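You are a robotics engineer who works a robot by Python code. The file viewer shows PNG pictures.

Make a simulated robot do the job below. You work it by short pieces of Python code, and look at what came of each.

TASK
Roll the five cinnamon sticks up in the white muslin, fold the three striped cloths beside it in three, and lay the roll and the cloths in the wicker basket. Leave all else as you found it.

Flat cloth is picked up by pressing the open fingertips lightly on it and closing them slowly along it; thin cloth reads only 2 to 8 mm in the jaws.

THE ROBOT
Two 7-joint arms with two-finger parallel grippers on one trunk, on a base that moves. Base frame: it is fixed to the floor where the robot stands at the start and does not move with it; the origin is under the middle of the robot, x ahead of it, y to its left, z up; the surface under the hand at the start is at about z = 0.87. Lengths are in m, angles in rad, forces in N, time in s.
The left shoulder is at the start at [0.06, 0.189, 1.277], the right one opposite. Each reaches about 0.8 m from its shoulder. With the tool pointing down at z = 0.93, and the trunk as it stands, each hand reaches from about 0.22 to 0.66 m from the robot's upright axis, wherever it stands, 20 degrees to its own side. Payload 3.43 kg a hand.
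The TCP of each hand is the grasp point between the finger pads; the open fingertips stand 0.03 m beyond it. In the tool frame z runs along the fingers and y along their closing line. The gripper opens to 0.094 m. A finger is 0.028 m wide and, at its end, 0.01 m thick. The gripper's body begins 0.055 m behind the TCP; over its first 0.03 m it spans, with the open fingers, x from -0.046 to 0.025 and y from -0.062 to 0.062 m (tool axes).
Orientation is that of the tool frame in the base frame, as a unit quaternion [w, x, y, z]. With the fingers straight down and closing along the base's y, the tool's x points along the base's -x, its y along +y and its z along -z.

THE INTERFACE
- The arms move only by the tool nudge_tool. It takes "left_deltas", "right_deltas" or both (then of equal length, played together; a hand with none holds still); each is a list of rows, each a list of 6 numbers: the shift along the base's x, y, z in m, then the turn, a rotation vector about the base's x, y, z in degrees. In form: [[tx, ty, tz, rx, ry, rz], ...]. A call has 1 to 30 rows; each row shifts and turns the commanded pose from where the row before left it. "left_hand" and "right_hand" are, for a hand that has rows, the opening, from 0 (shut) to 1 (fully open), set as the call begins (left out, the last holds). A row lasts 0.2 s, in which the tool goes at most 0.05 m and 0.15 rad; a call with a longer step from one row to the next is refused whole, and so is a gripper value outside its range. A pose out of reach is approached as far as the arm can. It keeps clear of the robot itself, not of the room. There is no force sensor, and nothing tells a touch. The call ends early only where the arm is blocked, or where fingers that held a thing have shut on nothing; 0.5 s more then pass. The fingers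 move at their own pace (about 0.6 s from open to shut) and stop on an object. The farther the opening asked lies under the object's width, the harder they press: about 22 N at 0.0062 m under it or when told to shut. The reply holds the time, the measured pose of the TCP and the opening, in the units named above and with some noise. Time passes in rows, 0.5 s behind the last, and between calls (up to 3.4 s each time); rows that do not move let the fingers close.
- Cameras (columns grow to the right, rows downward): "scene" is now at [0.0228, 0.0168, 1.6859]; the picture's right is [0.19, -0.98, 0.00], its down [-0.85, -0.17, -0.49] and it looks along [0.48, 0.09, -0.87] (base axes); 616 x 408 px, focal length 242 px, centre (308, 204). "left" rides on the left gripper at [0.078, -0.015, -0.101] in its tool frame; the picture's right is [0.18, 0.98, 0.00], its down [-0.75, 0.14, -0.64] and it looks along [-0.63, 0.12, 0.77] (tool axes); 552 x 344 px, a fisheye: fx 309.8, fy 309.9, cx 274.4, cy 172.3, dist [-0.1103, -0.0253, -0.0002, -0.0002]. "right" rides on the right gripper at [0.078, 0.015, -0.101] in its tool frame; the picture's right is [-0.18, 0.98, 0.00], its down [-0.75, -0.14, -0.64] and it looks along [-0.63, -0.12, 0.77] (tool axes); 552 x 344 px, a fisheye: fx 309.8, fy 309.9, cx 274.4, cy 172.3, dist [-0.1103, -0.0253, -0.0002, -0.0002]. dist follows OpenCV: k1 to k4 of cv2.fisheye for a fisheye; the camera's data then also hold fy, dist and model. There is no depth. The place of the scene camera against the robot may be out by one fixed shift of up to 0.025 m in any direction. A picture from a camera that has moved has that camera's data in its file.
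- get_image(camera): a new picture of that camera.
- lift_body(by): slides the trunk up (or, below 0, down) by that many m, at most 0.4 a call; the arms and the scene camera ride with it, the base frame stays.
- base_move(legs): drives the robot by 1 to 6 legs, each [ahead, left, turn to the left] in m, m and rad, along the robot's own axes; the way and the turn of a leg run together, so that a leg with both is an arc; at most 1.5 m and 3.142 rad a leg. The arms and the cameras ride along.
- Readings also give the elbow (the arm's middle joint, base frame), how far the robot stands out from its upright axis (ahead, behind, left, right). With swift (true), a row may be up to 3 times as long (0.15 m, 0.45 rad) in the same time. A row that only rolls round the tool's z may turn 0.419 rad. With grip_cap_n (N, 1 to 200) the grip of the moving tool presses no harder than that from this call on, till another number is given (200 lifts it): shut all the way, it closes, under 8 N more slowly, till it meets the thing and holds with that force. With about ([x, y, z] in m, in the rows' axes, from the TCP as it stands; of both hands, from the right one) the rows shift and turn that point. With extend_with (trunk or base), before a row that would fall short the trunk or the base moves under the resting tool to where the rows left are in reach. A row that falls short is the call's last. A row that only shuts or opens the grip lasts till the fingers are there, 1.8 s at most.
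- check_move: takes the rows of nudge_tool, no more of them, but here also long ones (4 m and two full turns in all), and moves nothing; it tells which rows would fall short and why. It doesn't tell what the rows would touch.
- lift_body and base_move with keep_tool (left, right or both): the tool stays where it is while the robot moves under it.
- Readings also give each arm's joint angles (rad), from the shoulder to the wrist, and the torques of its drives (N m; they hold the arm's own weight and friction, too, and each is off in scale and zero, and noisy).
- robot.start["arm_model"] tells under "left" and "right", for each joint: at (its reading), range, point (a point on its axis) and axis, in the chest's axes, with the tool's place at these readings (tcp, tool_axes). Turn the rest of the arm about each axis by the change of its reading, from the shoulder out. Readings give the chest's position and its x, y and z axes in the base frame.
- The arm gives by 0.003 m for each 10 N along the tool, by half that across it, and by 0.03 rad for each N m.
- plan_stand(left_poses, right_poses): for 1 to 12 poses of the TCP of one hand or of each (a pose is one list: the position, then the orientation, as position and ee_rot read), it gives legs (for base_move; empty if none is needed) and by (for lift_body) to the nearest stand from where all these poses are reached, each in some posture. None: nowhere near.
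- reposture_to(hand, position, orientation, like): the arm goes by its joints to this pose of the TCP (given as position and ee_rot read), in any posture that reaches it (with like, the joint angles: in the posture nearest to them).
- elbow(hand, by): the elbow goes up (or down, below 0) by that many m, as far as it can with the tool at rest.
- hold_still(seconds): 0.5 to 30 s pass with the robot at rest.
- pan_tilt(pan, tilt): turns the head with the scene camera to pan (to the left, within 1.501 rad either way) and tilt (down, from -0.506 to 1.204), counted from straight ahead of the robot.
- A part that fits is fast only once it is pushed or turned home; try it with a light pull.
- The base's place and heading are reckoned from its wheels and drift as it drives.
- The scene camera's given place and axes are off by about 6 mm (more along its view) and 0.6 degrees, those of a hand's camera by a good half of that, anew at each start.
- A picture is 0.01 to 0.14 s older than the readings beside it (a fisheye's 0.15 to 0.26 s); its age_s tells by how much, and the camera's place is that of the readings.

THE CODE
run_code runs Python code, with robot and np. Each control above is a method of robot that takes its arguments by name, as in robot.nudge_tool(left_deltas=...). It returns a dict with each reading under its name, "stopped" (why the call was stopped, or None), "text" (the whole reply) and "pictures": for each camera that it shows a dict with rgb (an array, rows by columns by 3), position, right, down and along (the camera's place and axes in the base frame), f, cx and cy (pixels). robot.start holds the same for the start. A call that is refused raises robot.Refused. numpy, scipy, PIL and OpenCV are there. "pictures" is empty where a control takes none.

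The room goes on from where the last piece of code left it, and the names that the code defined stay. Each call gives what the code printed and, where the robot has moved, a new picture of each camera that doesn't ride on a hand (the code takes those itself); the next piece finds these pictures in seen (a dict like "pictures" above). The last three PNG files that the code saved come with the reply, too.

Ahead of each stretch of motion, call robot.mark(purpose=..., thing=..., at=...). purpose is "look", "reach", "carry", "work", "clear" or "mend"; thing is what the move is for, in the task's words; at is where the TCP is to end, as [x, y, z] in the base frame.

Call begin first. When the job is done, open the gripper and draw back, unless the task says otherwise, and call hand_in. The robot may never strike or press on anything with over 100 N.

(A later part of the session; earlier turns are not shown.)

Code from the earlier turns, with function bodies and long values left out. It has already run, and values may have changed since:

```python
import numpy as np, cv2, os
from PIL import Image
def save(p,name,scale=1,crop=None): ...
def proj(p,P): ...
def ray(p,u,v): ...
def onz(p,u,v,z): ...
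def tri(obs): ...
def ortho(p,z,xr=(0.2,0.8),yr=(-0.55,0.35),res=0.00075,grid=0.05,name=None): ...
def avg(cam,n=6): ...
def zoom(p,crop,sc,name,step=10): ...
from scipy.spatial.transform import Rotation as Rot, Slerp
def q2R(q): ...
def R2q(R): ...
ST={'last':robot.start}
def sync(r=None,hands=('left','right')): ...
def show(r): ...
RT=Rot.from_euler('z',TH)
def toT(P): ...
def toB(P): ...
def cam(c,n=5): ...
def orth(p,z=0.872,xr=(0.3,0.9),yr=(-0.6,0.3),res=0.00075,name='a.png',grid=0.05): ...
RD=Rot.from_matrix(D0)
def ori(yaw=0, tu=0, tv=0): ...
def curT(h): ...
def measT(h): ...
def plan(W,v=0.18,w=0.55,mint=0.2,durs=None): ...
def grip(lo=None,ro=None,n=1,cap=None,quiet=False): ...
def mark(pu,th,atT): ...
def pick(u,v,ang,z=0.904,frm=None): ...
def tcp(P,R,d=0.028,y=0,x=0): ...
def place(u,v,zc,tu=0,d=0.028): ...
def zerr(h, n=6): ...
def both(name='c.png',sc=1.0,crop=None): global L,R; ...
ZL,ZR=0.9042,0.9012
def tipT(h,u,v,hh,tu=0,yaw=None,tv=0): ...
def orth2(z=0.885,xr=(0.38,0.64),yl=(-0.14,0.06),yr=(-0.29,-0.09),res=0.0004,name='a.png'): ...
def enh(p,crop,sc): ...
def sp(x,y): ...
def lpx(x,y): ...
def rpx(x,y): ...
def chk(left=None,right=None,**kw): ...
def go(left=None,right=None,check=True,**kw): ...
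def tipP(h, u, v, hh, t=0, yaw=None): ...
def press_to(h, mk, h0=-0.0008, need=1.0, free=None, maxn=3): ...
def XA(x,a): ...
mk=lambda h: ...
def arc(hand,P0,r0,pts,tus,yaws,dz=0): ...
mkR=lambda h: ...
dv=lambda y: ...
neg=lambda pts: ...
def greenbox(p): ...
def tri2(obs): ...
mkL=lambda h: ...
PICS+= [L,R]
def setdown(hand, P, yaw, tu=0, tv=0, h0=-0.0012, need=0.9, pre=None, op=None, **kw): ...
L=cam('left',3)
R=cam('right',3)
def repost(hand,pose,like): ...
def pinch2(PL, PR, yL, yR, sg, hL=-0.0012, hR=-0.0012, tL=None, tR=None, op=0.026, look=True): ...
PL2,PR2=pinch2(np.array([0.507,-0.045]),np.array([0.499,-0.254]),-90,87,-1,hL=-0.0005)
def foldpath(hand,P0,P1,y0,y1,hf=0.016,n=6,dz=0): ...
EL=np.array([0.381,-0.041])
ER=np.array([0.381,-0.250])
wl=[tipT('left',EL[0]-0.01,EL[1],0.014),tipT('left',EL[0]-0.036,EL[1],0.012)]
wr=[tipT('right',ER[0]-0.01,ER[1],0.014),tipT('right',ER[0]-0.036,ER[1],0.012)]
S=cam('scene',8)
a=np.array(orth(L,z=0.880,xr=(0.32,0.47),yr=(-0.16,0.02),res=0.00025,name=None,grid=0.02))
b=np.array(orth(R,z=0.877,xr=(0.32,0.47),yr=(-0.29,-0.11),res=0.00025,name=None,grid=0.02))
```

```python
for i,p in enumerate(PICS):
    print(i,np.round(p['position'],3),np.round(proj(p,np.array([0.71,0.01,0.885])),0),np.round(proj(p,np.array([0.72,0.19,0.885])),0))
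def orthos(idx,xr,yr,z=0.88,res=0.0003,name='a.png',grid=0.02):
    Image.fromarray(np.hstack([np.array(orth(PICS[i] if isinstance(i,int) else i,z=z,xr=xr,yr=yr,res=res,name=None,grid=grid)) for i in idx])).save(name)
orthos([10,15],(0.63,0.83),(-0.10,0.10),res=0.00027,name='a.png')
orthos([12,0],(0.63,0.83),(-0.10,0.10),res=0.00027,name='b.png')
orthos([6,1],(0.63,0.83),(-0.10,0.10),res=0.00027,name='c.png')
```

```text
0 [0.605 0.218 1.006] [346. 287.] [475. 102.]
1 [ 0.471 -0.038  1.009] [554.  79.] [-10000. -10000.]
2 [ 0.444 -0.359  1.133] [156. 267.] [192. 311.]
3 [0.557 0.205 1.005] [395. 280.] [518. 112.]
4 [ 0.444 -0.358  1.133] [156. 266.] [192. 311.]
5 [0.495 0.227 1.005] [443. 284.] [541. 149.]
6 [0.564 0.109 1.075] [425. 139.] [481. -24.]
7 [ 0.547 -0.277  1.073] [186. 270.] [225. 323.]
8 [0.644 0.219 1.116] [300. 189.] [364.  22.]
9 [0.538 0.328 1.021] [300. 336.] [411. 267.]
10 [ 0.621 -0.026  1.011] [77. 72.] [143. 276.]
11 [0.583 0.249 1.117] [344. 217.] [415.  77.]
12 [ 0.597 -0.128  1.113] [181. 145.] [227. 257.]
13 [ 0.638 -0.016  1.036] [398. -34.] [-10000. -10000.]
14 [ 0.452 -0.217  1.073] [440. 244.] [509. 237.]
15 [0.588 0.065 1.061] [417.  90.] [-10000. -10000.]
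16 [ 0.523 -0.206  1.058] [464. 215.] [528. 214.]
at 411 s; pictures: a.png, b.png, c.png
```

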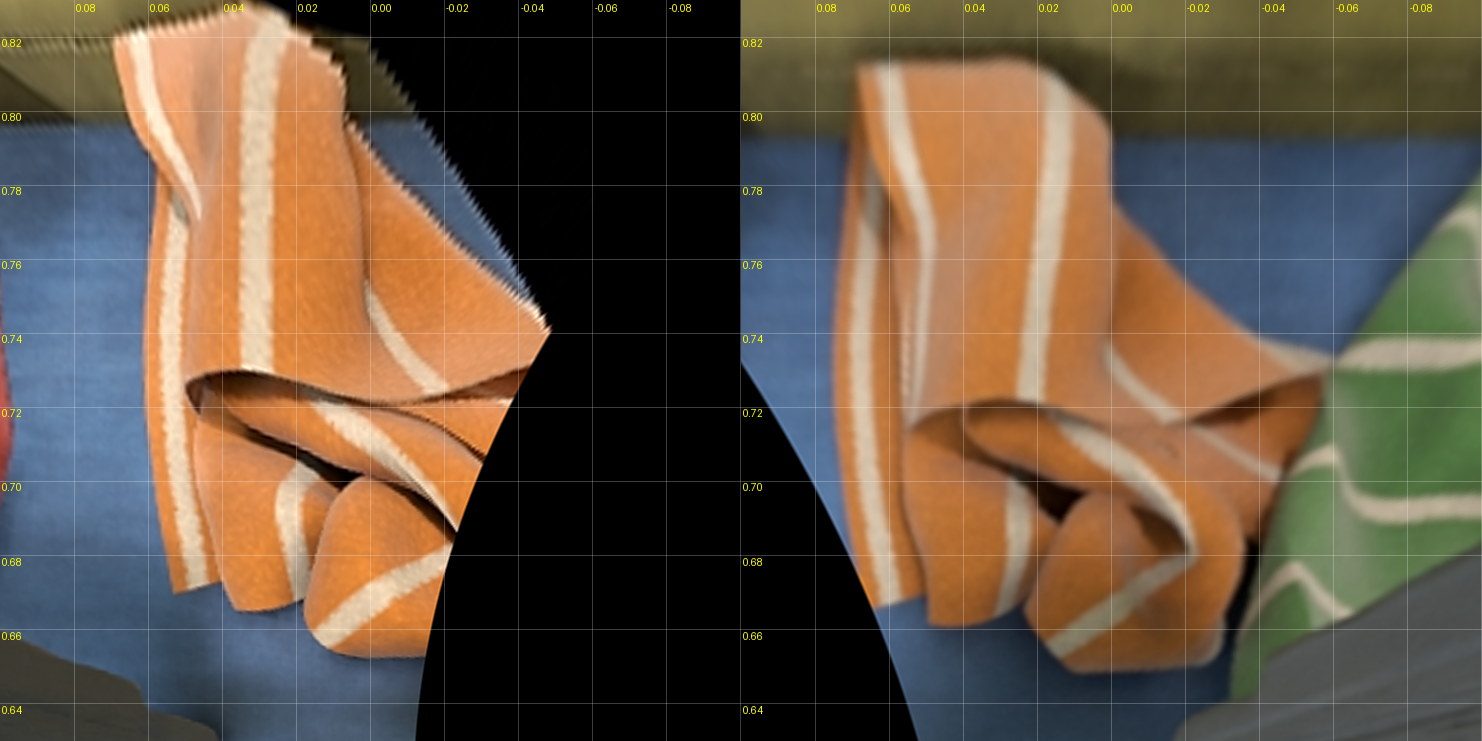

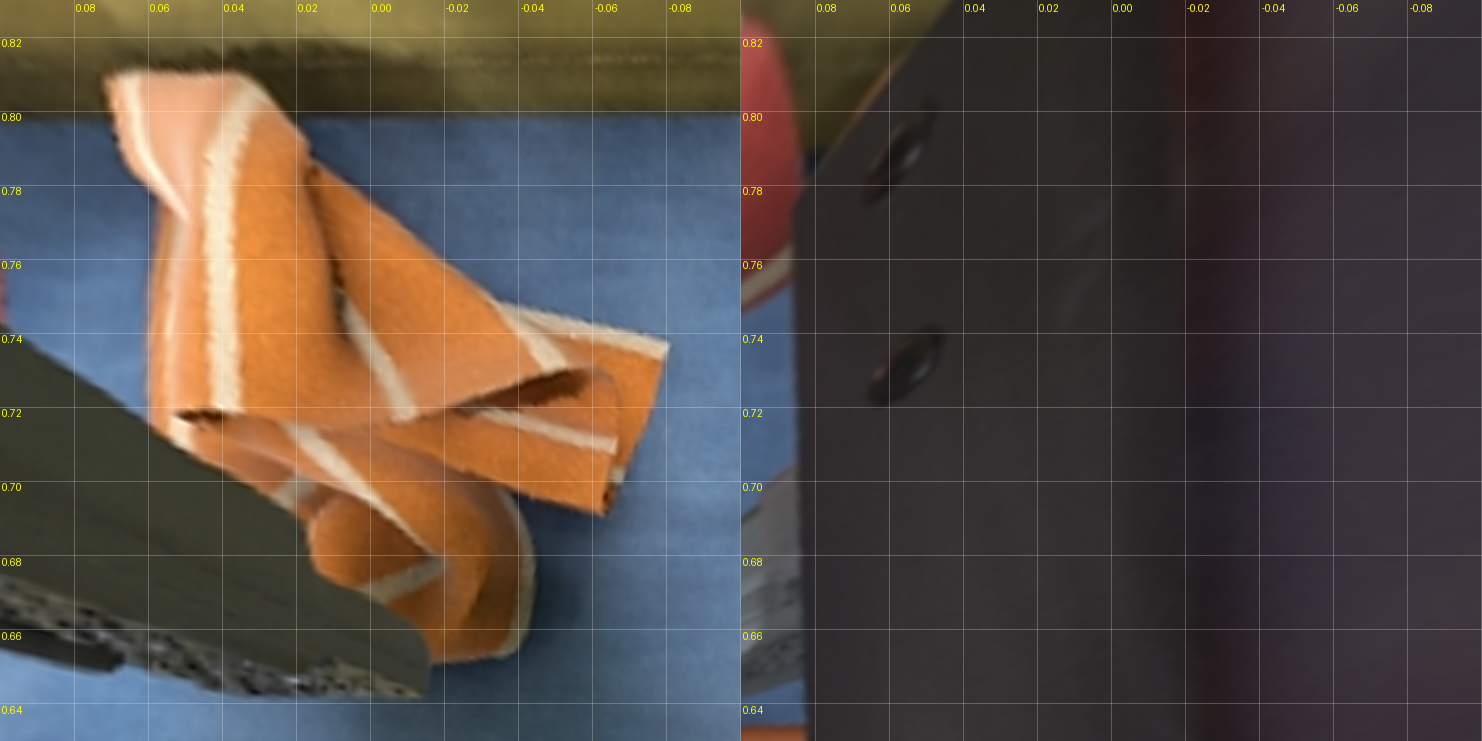

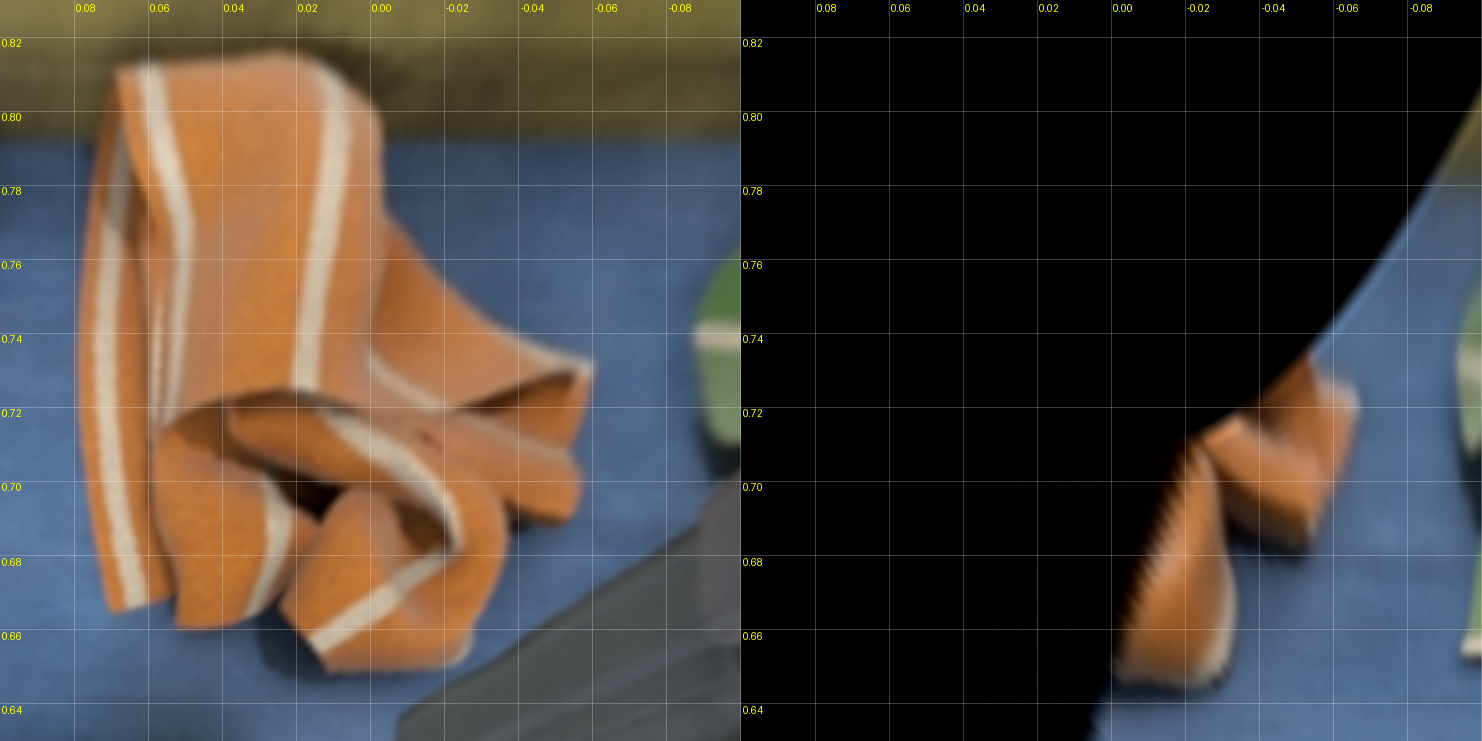

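```python
mark('reach','orange striped cloth',(0.676,0.064,ZL))
r=go(left=[tipT('left',0.56,0.05,0.10),tipT('left',0.668,0.068,0.035)],right=[tipT('right',0.48,-0.24,0.11),tipT('right',0.52,-0.245,0.12)],lo=0.026,ro=0.026,v=0.2)
both('c.png',1.4); PICS+=[L,R]
orth(L,z=0.875,xr=(0.63,0.75),yr=(0.0,0.12),res=0.00015,name='a.png',grid=0.01)
print(zerr('left'))
```

```text
t 413.4 stopped None
left [0.6566 0.1433 0.9387] err mm [ 0.6  0.1 -0.5] deg [-0.2 -0.  -0.2] open 0.0263 q [-0.27  1.34 -0.16  1.32  0.    0.64 -1.3 ] tau [-0.48, -16.66, -8.87, -5.18, -0.05, 0.16, 0.21]
right [ 0.5448 -0.185   1.021 ] err mm [ 0.4 -0.4 -0.2] deg [ 0.1  0.3 -0.3] open 0.0263 q [ 0.21  0.39  0.7   1.67  0.    0.38 -1.78] tau [0.13, -9.34, -9.98, -2.89, 0.01, 0.03, 0.14]
[-0.1  0.5 -0.5]
at 413 s; pictures: scene, c.png, a.png
```

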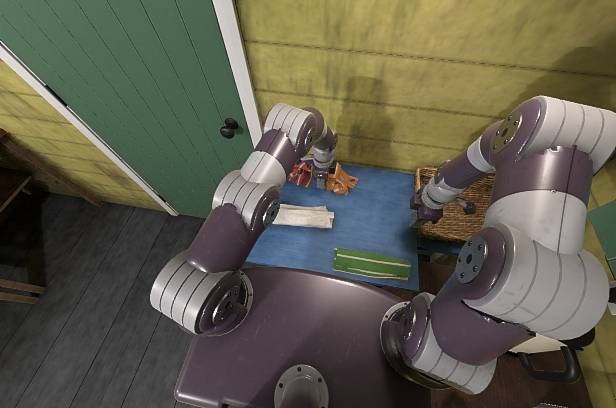

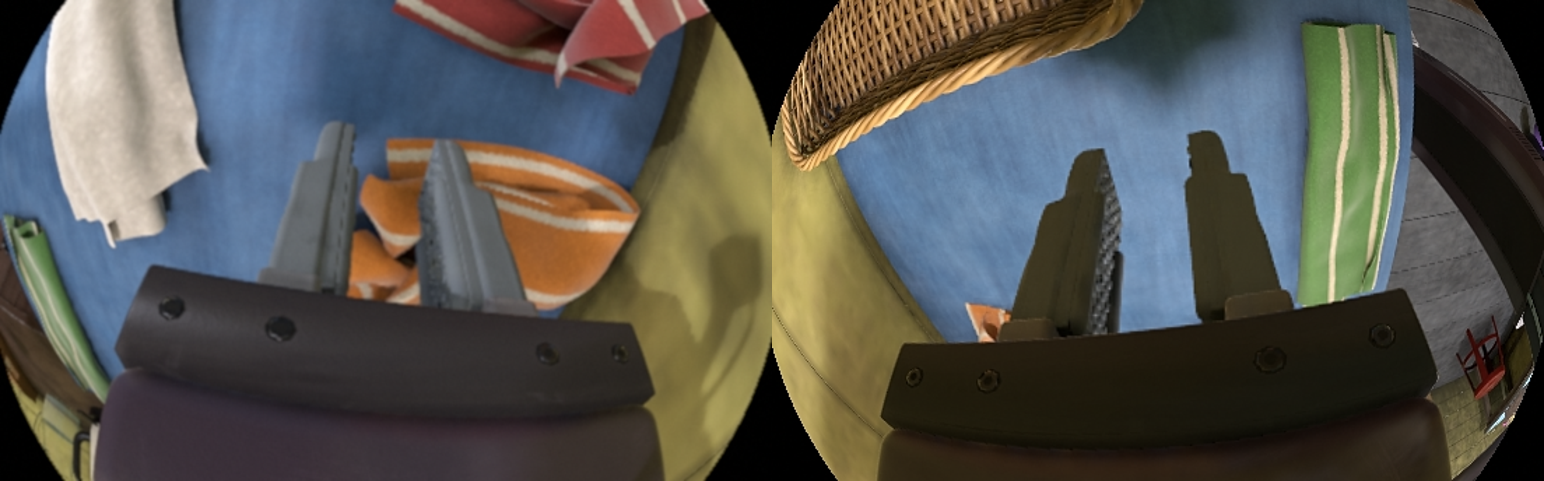

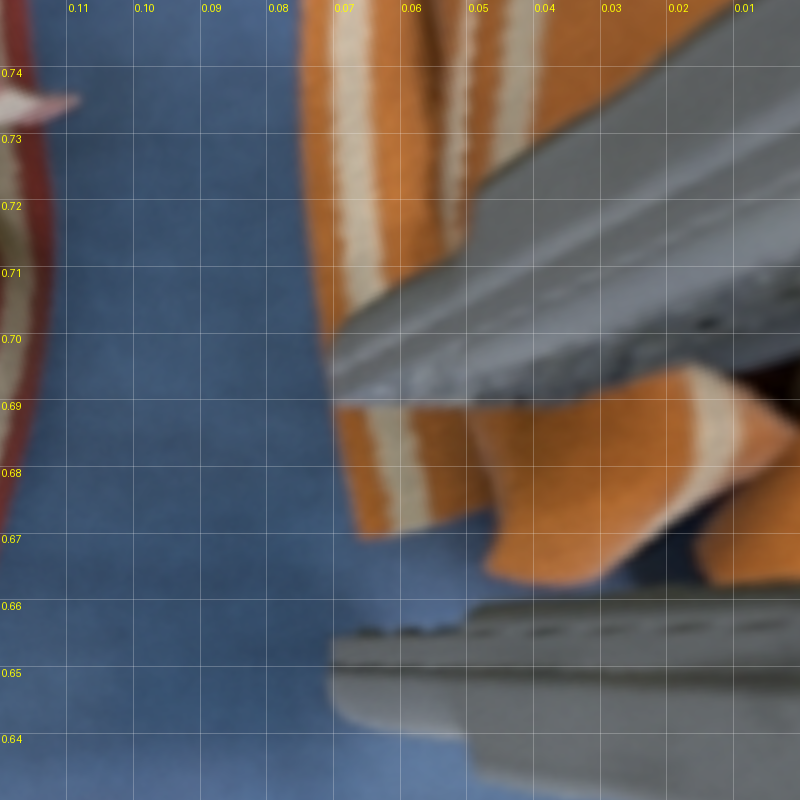

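```python
PL=np.array([0.679,0.0645]); yL=-81
hL=setdown('left',PL,yL,tu=0.8,h0=-0.0003,v=0.1,w=0.9)
L=cam('left',4); orth(L,z=0.875,xr=(0.63,0.75),yr=(0.0,0.12),res=0.00015,name='a.png',grid=0.01)
PL2=PL+dv(yL+90)*0.011
r=go(left=[tipT('left',PL2[0],PL2[1],hL,tu=0.8,yaw=yL)],lo=0,cap=9,durs=[1.2])
both('c.png',1.4)
```

```text
left free 0.3 h -0.0003 excess 0.9
t 417.4 stopped None
left [0.6769 0.144  0.9056] err mm [-0.6  0.2  1.7] deg [-0.1  0.1  0. ] open 0.002 q [-0.26  1.49 -0.17  1.12 -0.    0.69 -1.14] tau [0.38, -15.39, -8.55, -5.34, -0.07, 0.0, 0.13]
right [ 0.5445 -0.185   1.021 ] err mm [ 0.1 -0.4 -0.2] deg [ 0.1  0.3 -0.3] open 0.0263 q [ 0.21  0.39  0.7   1.67  0.    0.38 -1.78] tau [0.4, -10.05, -9.86, -2.64, -0.02, 0.04, 0.06]
at 417 s; pictures: scene, a.png, c.png
```

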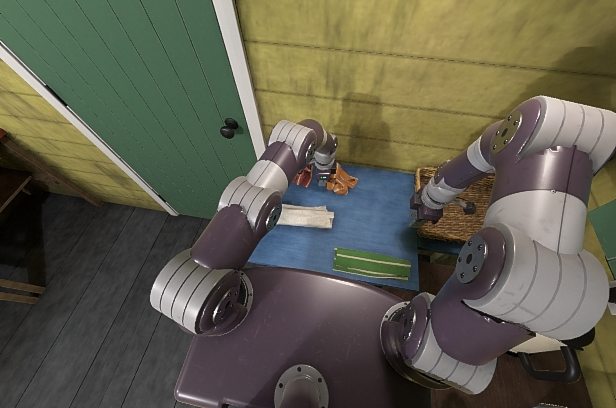

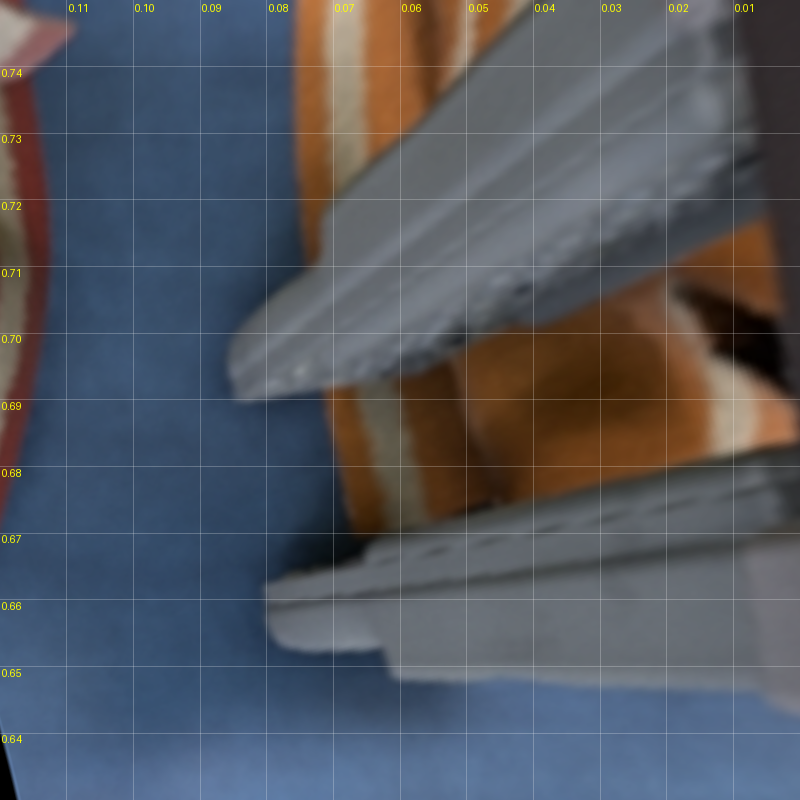

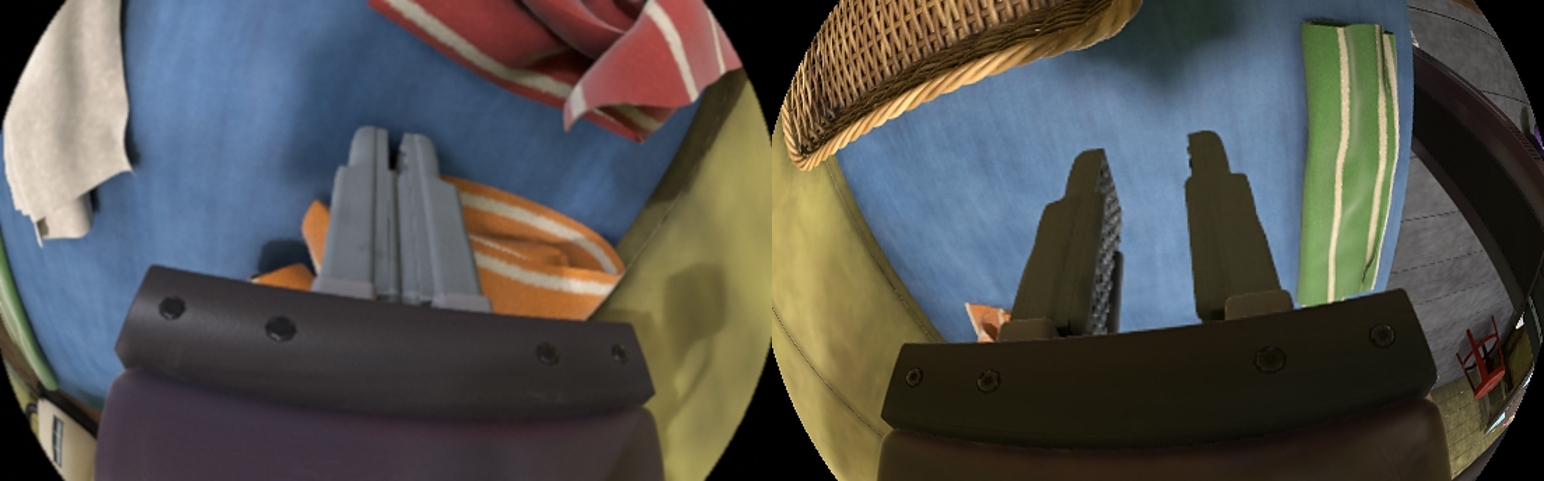

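```python
mark('work','orange striped cloth',(0.65,-0.09,ZL+0.30))
wl=[tipP('left',0.685,0.055,0.05,4,yaw=-81),tipP('left',0.675,0.0,0.17,17,yaw=-85),tipP('left',0.655,-0.09,0.30,30,yaw=-90)]
r=go(left=wl,lo=0,cap=15,durs=[0.5,0.9,1.0])
robot_wait=None
S=cam('scene',4); both('c.png',1.4); zoom(S,(300,110,440,250),7,'s.png',step=10)
```

```text
t 420.8 stopped None
left [ 0.6474 -0.0089  1.2001] err mm [-0.1 -0.1 -0.1] deg [0.1 0.2 0. ] open 0.002 q [-0.55  0.67 -0.16  1.73  0.01  0.38 -1.02] tau [0.3, -13.33, -8.25, -6.51, 0.01, -0.49, 0.15]
right [ 0.5447 -0.1852  1.0209] err mm [ 0.3 -0.6 -0.3] deg [ 0.1  0.3 -0.3] open 0.0263 q [ 0.21  0.39  0.7   1.67  0.    0.39 -1.78] tau [0.45, -9.59, -9.79, -2.75, 0.08, 0.04, 0.14]
at 423 s; pictures: scene, c.png, s.png
```

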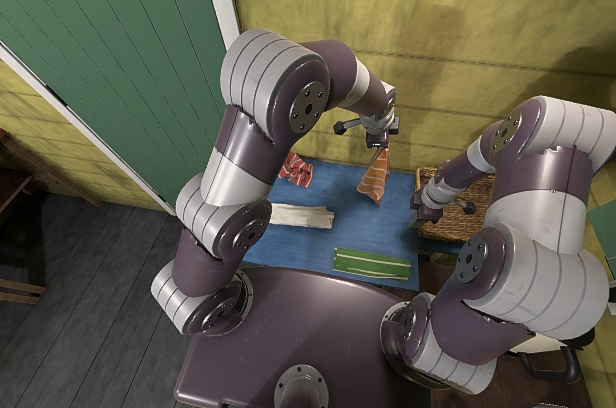

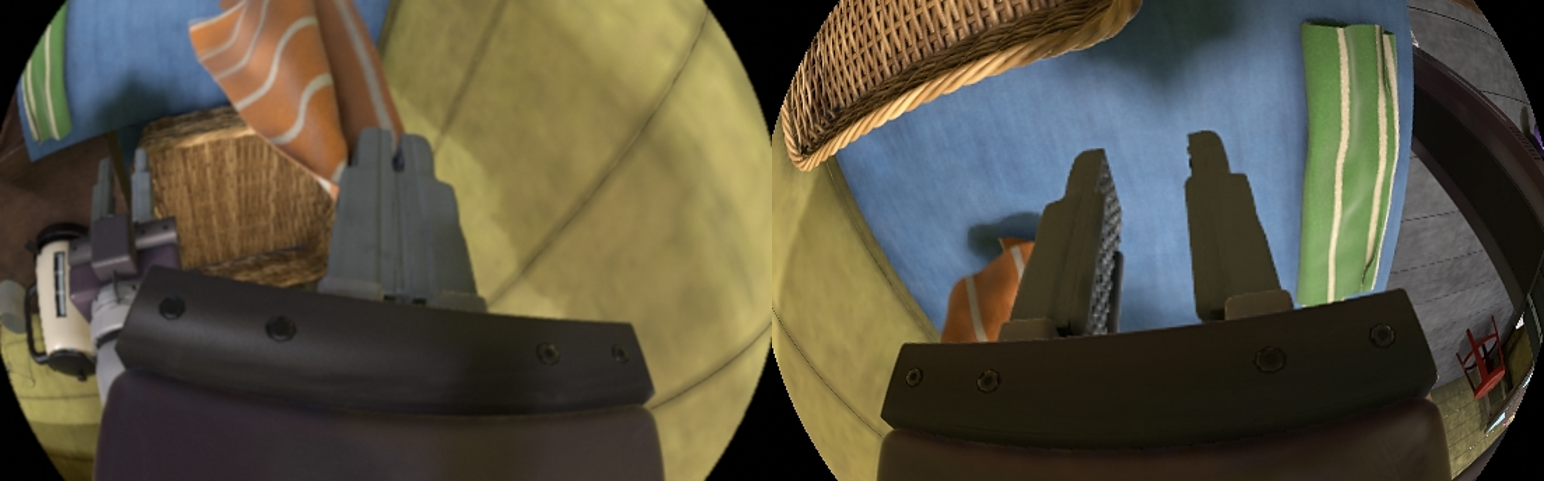

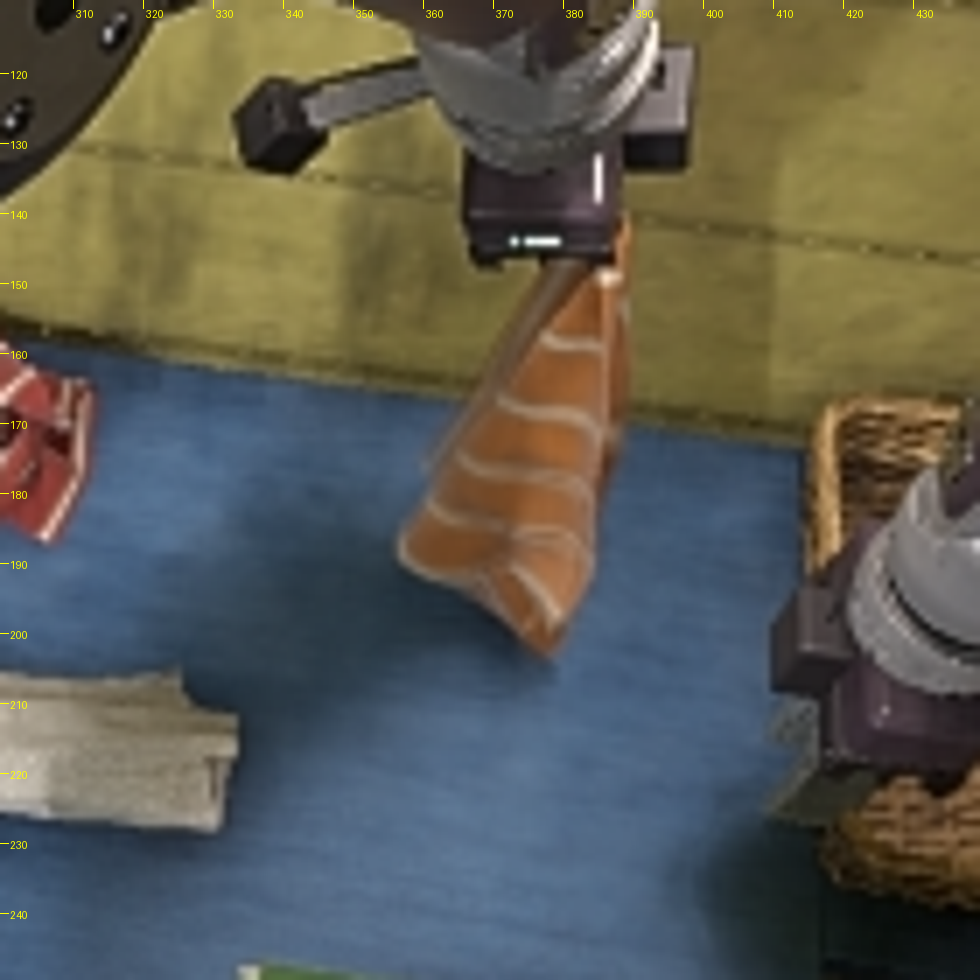

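```python
S=cam('scene',10); L=cam('left',4); R=cam('right',4)
zoom(S,(345,135,405,210),14,'s.png',step=5)
zoom(L,(120,0,310,160),6,'a.png',step=10)
```

```text
at 425 s; pictures: s.png, a.png
```

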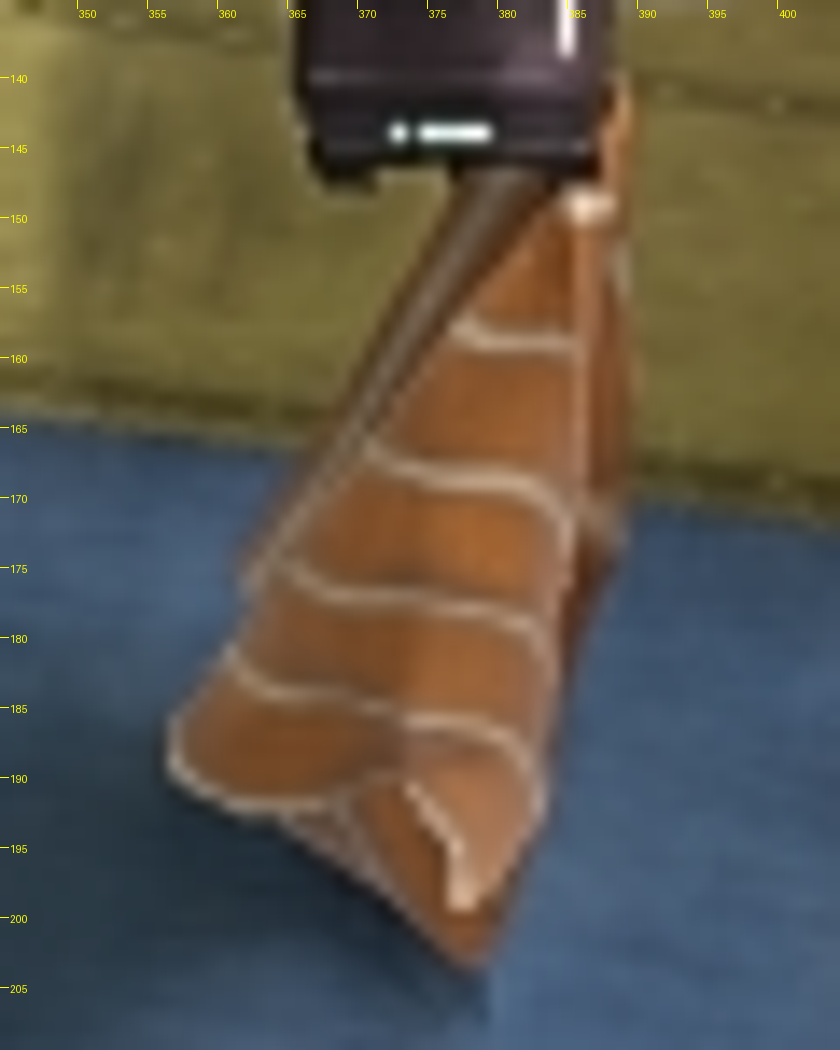

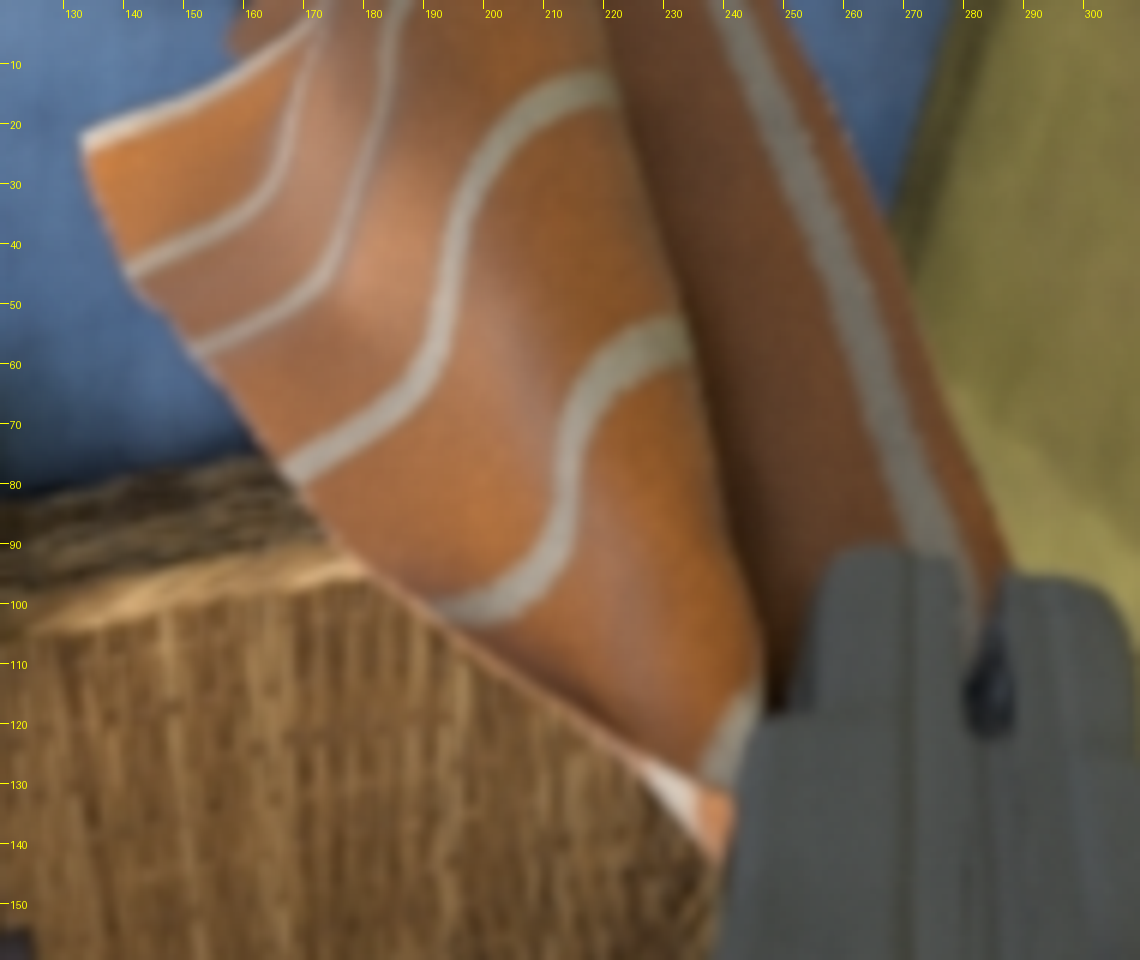

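```python
print('O3',tri([(S,377.3,199.5),(L,133,22.5)]))
print('s6',tri([(S,383,193),(L,140.5,45.5)]))
print('s5',tri([(S,383.7,182),(L,151.5,58.5)]))
print('s4',tri([(S,385,172.5),(L,167,78.5)]))
print('e1',tri([(S,373.5,190.5),(L,170,3)]))
for X in ([0.58,-0.11,0.96],[0.6,-0.1,0.96]): print(proj(R,np.array(X)))
Image.fromarray(R['rgb']).resize((1104,688),Image.BICUBIC).save('a.png')
```

```text
O3 (array([ 0.58589942, -0.13490585,  0.96914692]), array([0.0034, 0.0034]))
s6 (array([ 0.5943305 , -0.14667555,  1.00171281]), array([0.0021, 0.0021]))
s5 (array([ 0.60434992, -0.13558937,  1.04682762]), array([0.0033, 0.0033]))
s4 (array([ 0.61407103, -0.13047641,  1.08317222]), array([0.0024, 0.0024]))
e1 (array([ 0.6274885 , -0.12208299,  0.95836538]), array([0.0038, 0.0038]))
[237.79625147 246.48971403]
[220.41343226 254.36807994]
at 425 s; pictures: a.png
```

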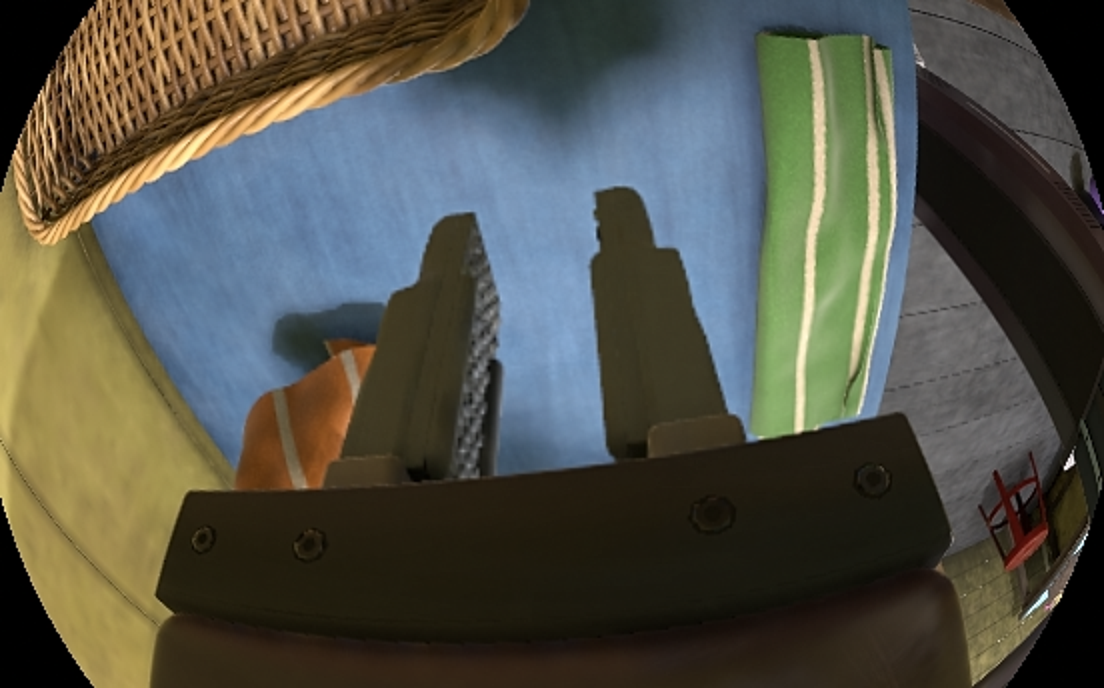

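```python
def oriA(az,pitch,roll=0): return Rot.from_euler('z',az,degrees=True)*Rot.from_euler('y',-pitch,degrees=True)*Rot.from_euler('z',roll,degrees=True)*RD
Rg=oriA(12,62); zt=Rg.apply([0,0,1])
O3=np.array([0.586,-0.139,0.969])
tipg=O3+0.021*np.array([0.93,0.29,-0.25])+0.011*np.array([0.25,-0.1,0.96])
pre=tipg-0.06*zt; print(tipg,pre)
wr=[tipP('right',0.515,-0.205,0.125,24,yaw=55),tipP('right',0.535,-0.168,0.135,46,yaw=20),(tcp(pre,Rg,0.03),Rg)]
print(chk(right=wr+[(tcp(tipg,Rg,0.03),Rg)],v=0.15,w=0.8))
```

```text
[ 0.60828 -0.13401  0.97431] [ 0.55646082 -0.14502451  1.00247829]
CHECK (19 rows): right hand would fall short: row 7, 8, 9, 10, 11, 12, 13, 14, 15 (row 7: joint 2 at its end (1 is at the shoulder); short by 0.005 m and 0.105 rad; another posture of the arm reaches the last pose; with extend_with the robot looks for a place from which the rows are in reach)
False
at 425 s; pictures: scene
```

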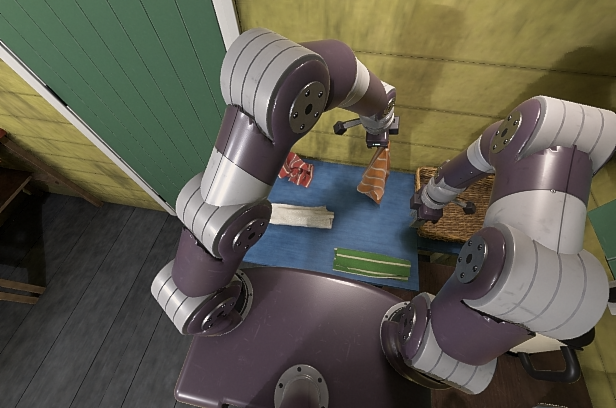

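```python
from scipy.optimize import least_squares
def FK(hand,q,r=None):
    m=robot.start['arm_model'][hand]; r=r or ST['last']
    Rm=Rot.identity(); t=np.zeros(3); pts=[]
    for i in range(7):
        p=np.array(m['point'][i]); a=np.array(m['axis'][i]); a=a/np.linalg.norm(a)
        pts.append(Rm.apply(p)+t)
        Ri=Rot.from_rotvec(a*(q[i]-m['at'][i]))
        t=Rm.apply(p-Ri.apply(p))+t; Rm=Rm*Ri
    P=Rm.apply(m['tcp'])+t; Rt=Rm*Rot.from_matrix(np.array(m['tool_axes']).T)
    C=np.array(CH['axes']).T; c0=np.array(CH['pos'])
    f=lambda x: toT(C@x+c0)
    return f(P),RT.inv()*Rot.from_matrix(C)*Rt,[f(x) for x in pts]
r=ST['last']; print([k for k in r.keys()])
CH={'pos':r['chest position'],'axes':r['chest axes']}
for h in ('left','right'):
    P,Q,_=FK(h,r[h+'_joint angles']); print(h,(P-toT(np.array(r[h+'_position']))).round(4),(Q*(RT.inv()*q2R(r[h+'_ee_rot'])).inv()).magnitude())
def IK(hand,pose,q0,w=0.003):
    lim=np.array(robot.start['arm_model'][hand]['range']); q0=np.clip(np.array(q0,float),lim[:,0]+1e-3,lim[:,1]-1e-3)
    def res(q):
        P,Q,_=FK(hand,q); return np.r_[P-pose[0],0.2*(Q*pose[1].inv()).as_rotvec(),w*(q-q0)]
    s=least_squares(res,q0,bounds=(lim[:,0],lim[:,1])); e=res(s.x)
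    return s.x,np.linalg.norm(e[:3]),np.linalg.norm(e[3:6])/0.2
for P_ in (pre,tipg):
    q,e1,e2=IK('right',(tcp(P_,Rg,0.03),Rg),[0,0.6,0.6,2.0,0,-1.1,0]); print(q.round(2),round(e1,4),round(e2,3),[x.round(3) for x in FK('right',q)[2][2:]])
```

```text
['stopped', 'text', 'clock', 'left_position', 'left_ee_rot', 'left_opening', 'left_joint angles', 'left_joint torques', 'left_elbow', 'right_position', 'right_ee_rot', 'right_opening', 'right_joint angles', 'right_joint torques', 'right_elbow', "left joints allow a turn about the tool's z of", 'trunk travel left (down, up)', 'robot x, y, heading', 'stands out', 'chest position', 'chest axes', 'head pan, tilt', 'pictures']
left [-0.002  -0.0011  0.0018] 0.0011410072661447192
right [-0.0023 -0.0007  0.0005] 0.0022778507176263734
[ 0.08  0.67  0.85  2.06 -0.26 -1.5  -0.12] 0.0 0.0 [array([ 0.276, -0.182,  1.399]), array([ 0.435, -0.196,  1.373]), array([ 0.431, -0.195,  1.28 ]), array([ 0.354, -0.188,  1.113]), array([ 0.414, -0.175,  1.08 ])]
[ 0.01  0.81  0.74  1.89 -0.2  -1.37 -0.07] 0.0 0.0 [array([ 0.292, -0.175,  1.384]), array([ 0.451, -0.178,  1.353]), array([ 0.459, -0.178,  1.261]), array([ 0.405, -0.177,  1.085]), array([ 0.466, -0.164,  1.052])]
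at 425 s; pictures: none, as the robot has not moved
```

```python
Rg=oriA(12,52); zt=Rg.apply([0,0,1]); pre=tipg-0.055*zt
q0=np.array(ST['last']['right_joint angles'])
q1,e1,e2=IK('right',(tcp(pre,Rg,0.03),Rg),[0,0.6,0.6,2.0,0,-1.1,0]); print(q1.round(2),pre)
for s in np.linspace(0,1,6):
    P,Q,pts=FK('right',q0+(q1-q0)*s); print(round(s,1),(P+Q.apply([0,0,0.03])).round(3),'cam',(P+Q.apply([0.078,0.015,-0.101])).round(3),'wrist',pts[5].round(3))
```

```text
[ 0.03  0.57  0.7   2.15 -0.21 -1.17 -0.07] [ 0.5658865  -0.14302102  1.00817138]
0.0 [ 0.518 -0.246  0.991] cam [ 0.503 -0.325  1.122] wrist [ 0.519 -0.247  1.226]
0.2 [ 0.536 -0.238  0.972] cam [ 0.479 -0.306  1.097] wrist [ 0.496 -0.231  1.203]
0.4 [ 0.552 -0.223  0.964] cam [ 0.457 -0.279  1.07 ] wrist [ 0.471 -0.216  1.184]
0.6 [ 0.564 -0.2    0.967] cam [ 0.44  -0.245  1.045] wrist [ 0.443 -0.202  1.169]
0.8 [ 0.568 -0.172  0.982] cam [ 0.426 -0.204  1.029] wrist [ 0.414 -0.191  1.159]
1.0 [ 0.566 -0.143  1.008] cam [ 0.415 -0.16   1.027] wrist [ 0.385 -0.181  1.153]
at 425 s; pictures: none, as the robot has not moved
```

```python
mark('reach','orange striped cloth',tcp(tipg,Rg,0.03))
r=repost('right',(tcp(pre,Rg,0.03),Rg),[float(x) for x in q1])
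both('c.png',1.4)
zoom(R,(170,0,400,240),4,'a.png',step=10); zoom(L,(110,0,260,130),7,'b.png',step=10)
```

```text
t 428.1 stopped None
left [ 0.6474 -0.0084  1.1998] err mm [-0.1  0.4 -0.4] deg [0.1 0.2 0. ] open 0.002 q [-0.55  0.66 -0.14  1.72  0.01  0.38 -1.02] tau [0.0, -13.28, -8.42, -6.63, -0.06, -0.53, 0.15]
right [ 0.5559 -0.0854  1.0262] err mm [-0.1  0.1 -0.4] deg [ 0.1  0.1 -0.1] open 0.0263 q [ 0.04  0.55  0.74  2.13 -0.22 -1.17 -0.07] tau [0.88, -8.69, -7.09, 0.04, 0.01, -1.06, 0.1]
at 428 s; pictures: scene, c.png, a.png, b.png
```

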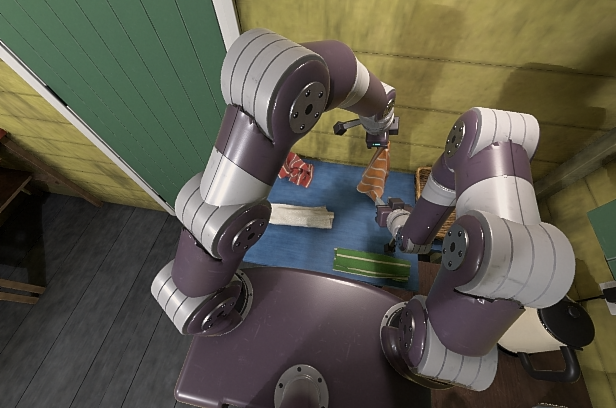

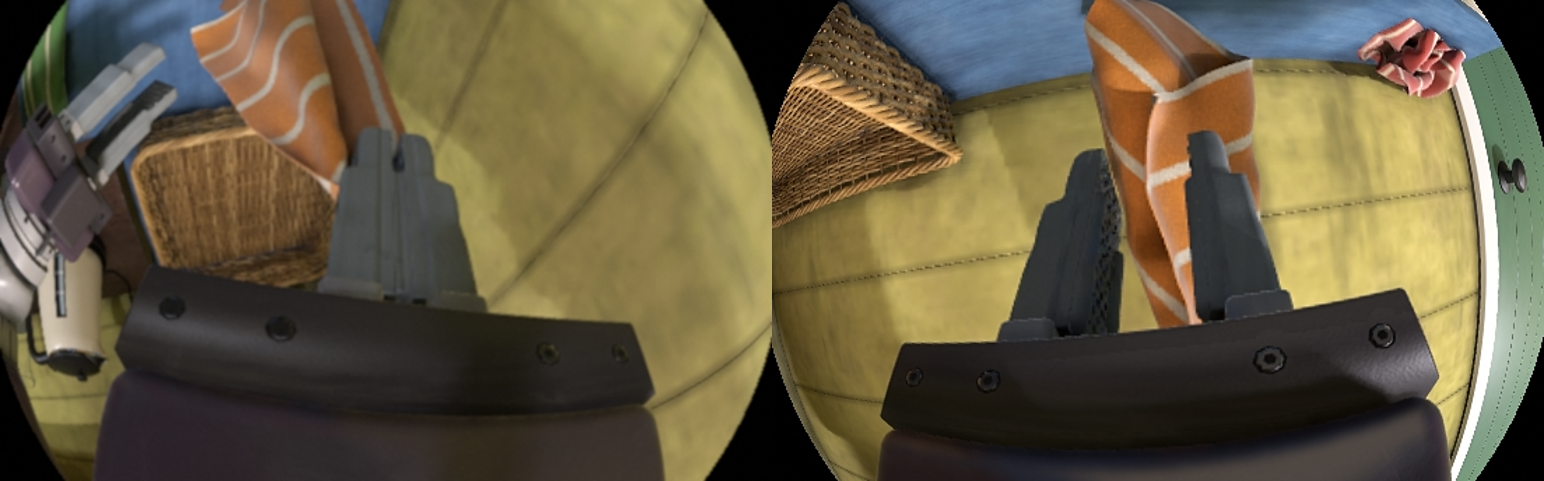

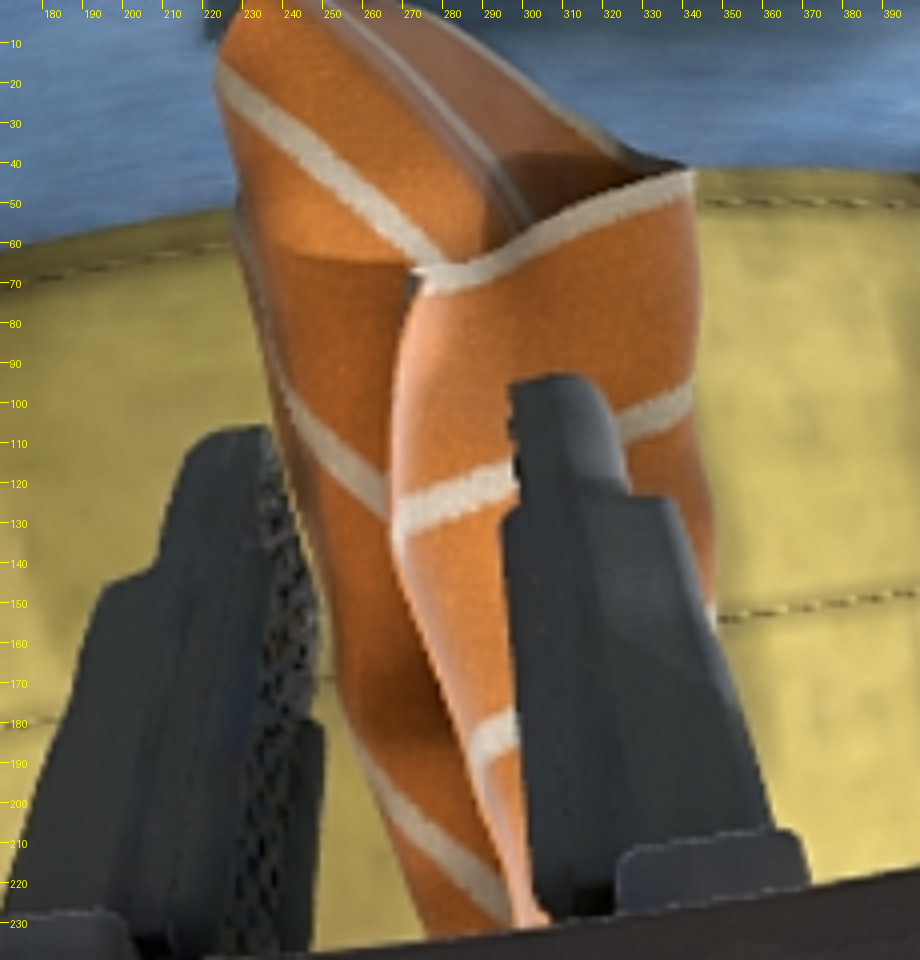

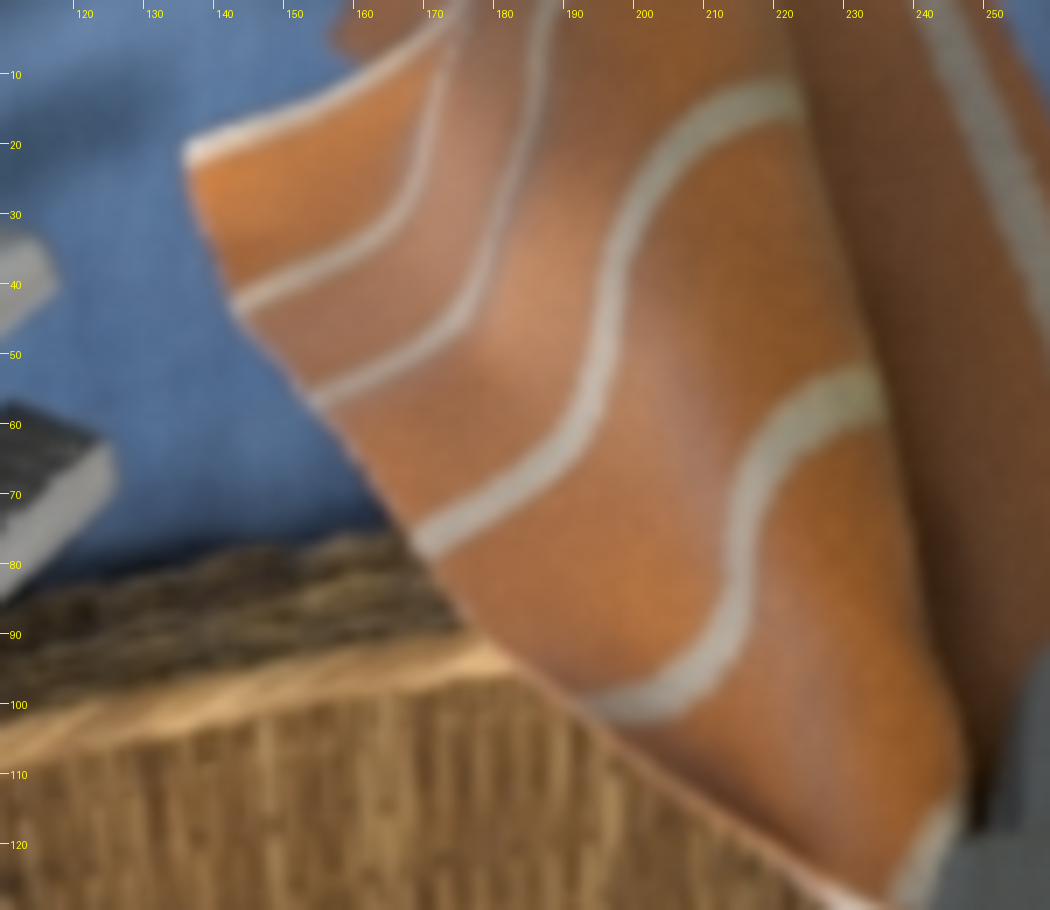

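```python
Xc,e=tri([(R,273.5,67),(L,136,20.5)]); print('corner',Xc.round(4),e)
X6,e=tri([(R,268,133),(L,143,43.5)]); print('s6',X6.round(4),e)
X5,e=tri([(R,288.5,189),(L,154,57.5)]); print('s5',X5.round(4),e)
curve=np.array([(273.5,67),(282,66),(291,62),(301,56),(311,51),(322,46.5),(332,44),(342,42)])
cs=np.array([np.interp(np.linspace(0,7,141),np.arange(8),curve[:,k]) for k in range(2)]).T
for lp in [(145,17),(155,13),(163,8),(171,2.5)]:
    best=min(((tri([(R,*c),(L,*lp)])) for c in cs),key=lambda x:abs(x[1][0]-0.002))
    print(lp,[ (tri([(R,*c),(L,*lp)])[0].round(3).tolist(),float(tri([(R,*c),(L,*lp)])[1][0])) for c in cs[::20][:6]])
# where the right fingertips show in the left picture, as a check of the two frames
tp=toT(np.array(ST['last']['right_position']))
for sy in (-1,1):
    for sx in (-1,1): print(sy,sx,proj(L,tp+Rg.apply([0.013*sx,0.013*sy,0.03])).round(1),proj(R,tp+Rg.apply([0.013*sx,0.013*sy,0.03])).round(1))
zoom(L,(60,10,160,110),9,'b.png',step=10)
```

```text
corner [ 0.5887 -0.1323  0.9692] [0.0032 0.0032]
s6 [ 0.5961 -0.1413  1.0077] [0.0025 0.0025]
s5 [ 0.6051 -0.1344  1.0435] [0.001 0.001]
(145, 17) [([0.599, -0.131, 0.966], 0.0029), ([0.598, -0.128, 0.967], 0.0005), ([0.597, -0.125, 0.967], 0.0025), ([0.596, -0.121, 0.966], 0.0062), ([0.594, -0.118, 0.966], 0.0097), ([0.592, -0.114, 0.966], 0.0134)]
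(155, 13) [([0.61, -0.13, 0.962], 0.0028), ([0.609, -0.126, 0.964], 0.0003), ([0.608, -0.123, 0.964], 0.0029), ([0.607, -0.119, 0.963], 0.0069), ([0.605, -0.116, 0.962], 0.0106), ([0.603, -0.112, 0.962], 0.0145)]
(163, 8) [([0.619, -0.127, 0.959], 0.0039), ([0.619, -0.124, 0.96], 0.0013), ([0.617, -0.12, 0.96], 0.0021), ([0.616, -0.117, 0.959], 0.0063), ([0.614, -0.113, 0.958], 0.0102), ([0.612, -0.109, 0.959], 0.0143)]
(171, 2.5) [([0.629, -0.125, 0.955], 0.0054), ([0.628, -0.121, 0.956], 0.0027), ([0.627, -0.117, 0.956], 0.0009), ([0.625, -0.113, 0.955], 0.0052), ([0.623, -0.11, 0.954], 0.0094), ([0.621, -0.105, 0.955], 0.0137)]
-1 -1 [124.7  65.3] [253.3 148.2]
-1 1 [111.5  59.8] [241.2 104.7]
1 -1 [118.4  45.6] [303.1 140.5]
1 1 [105.5  41.4] [295.4  95.4]
at 428 s; pictures: b.png
```

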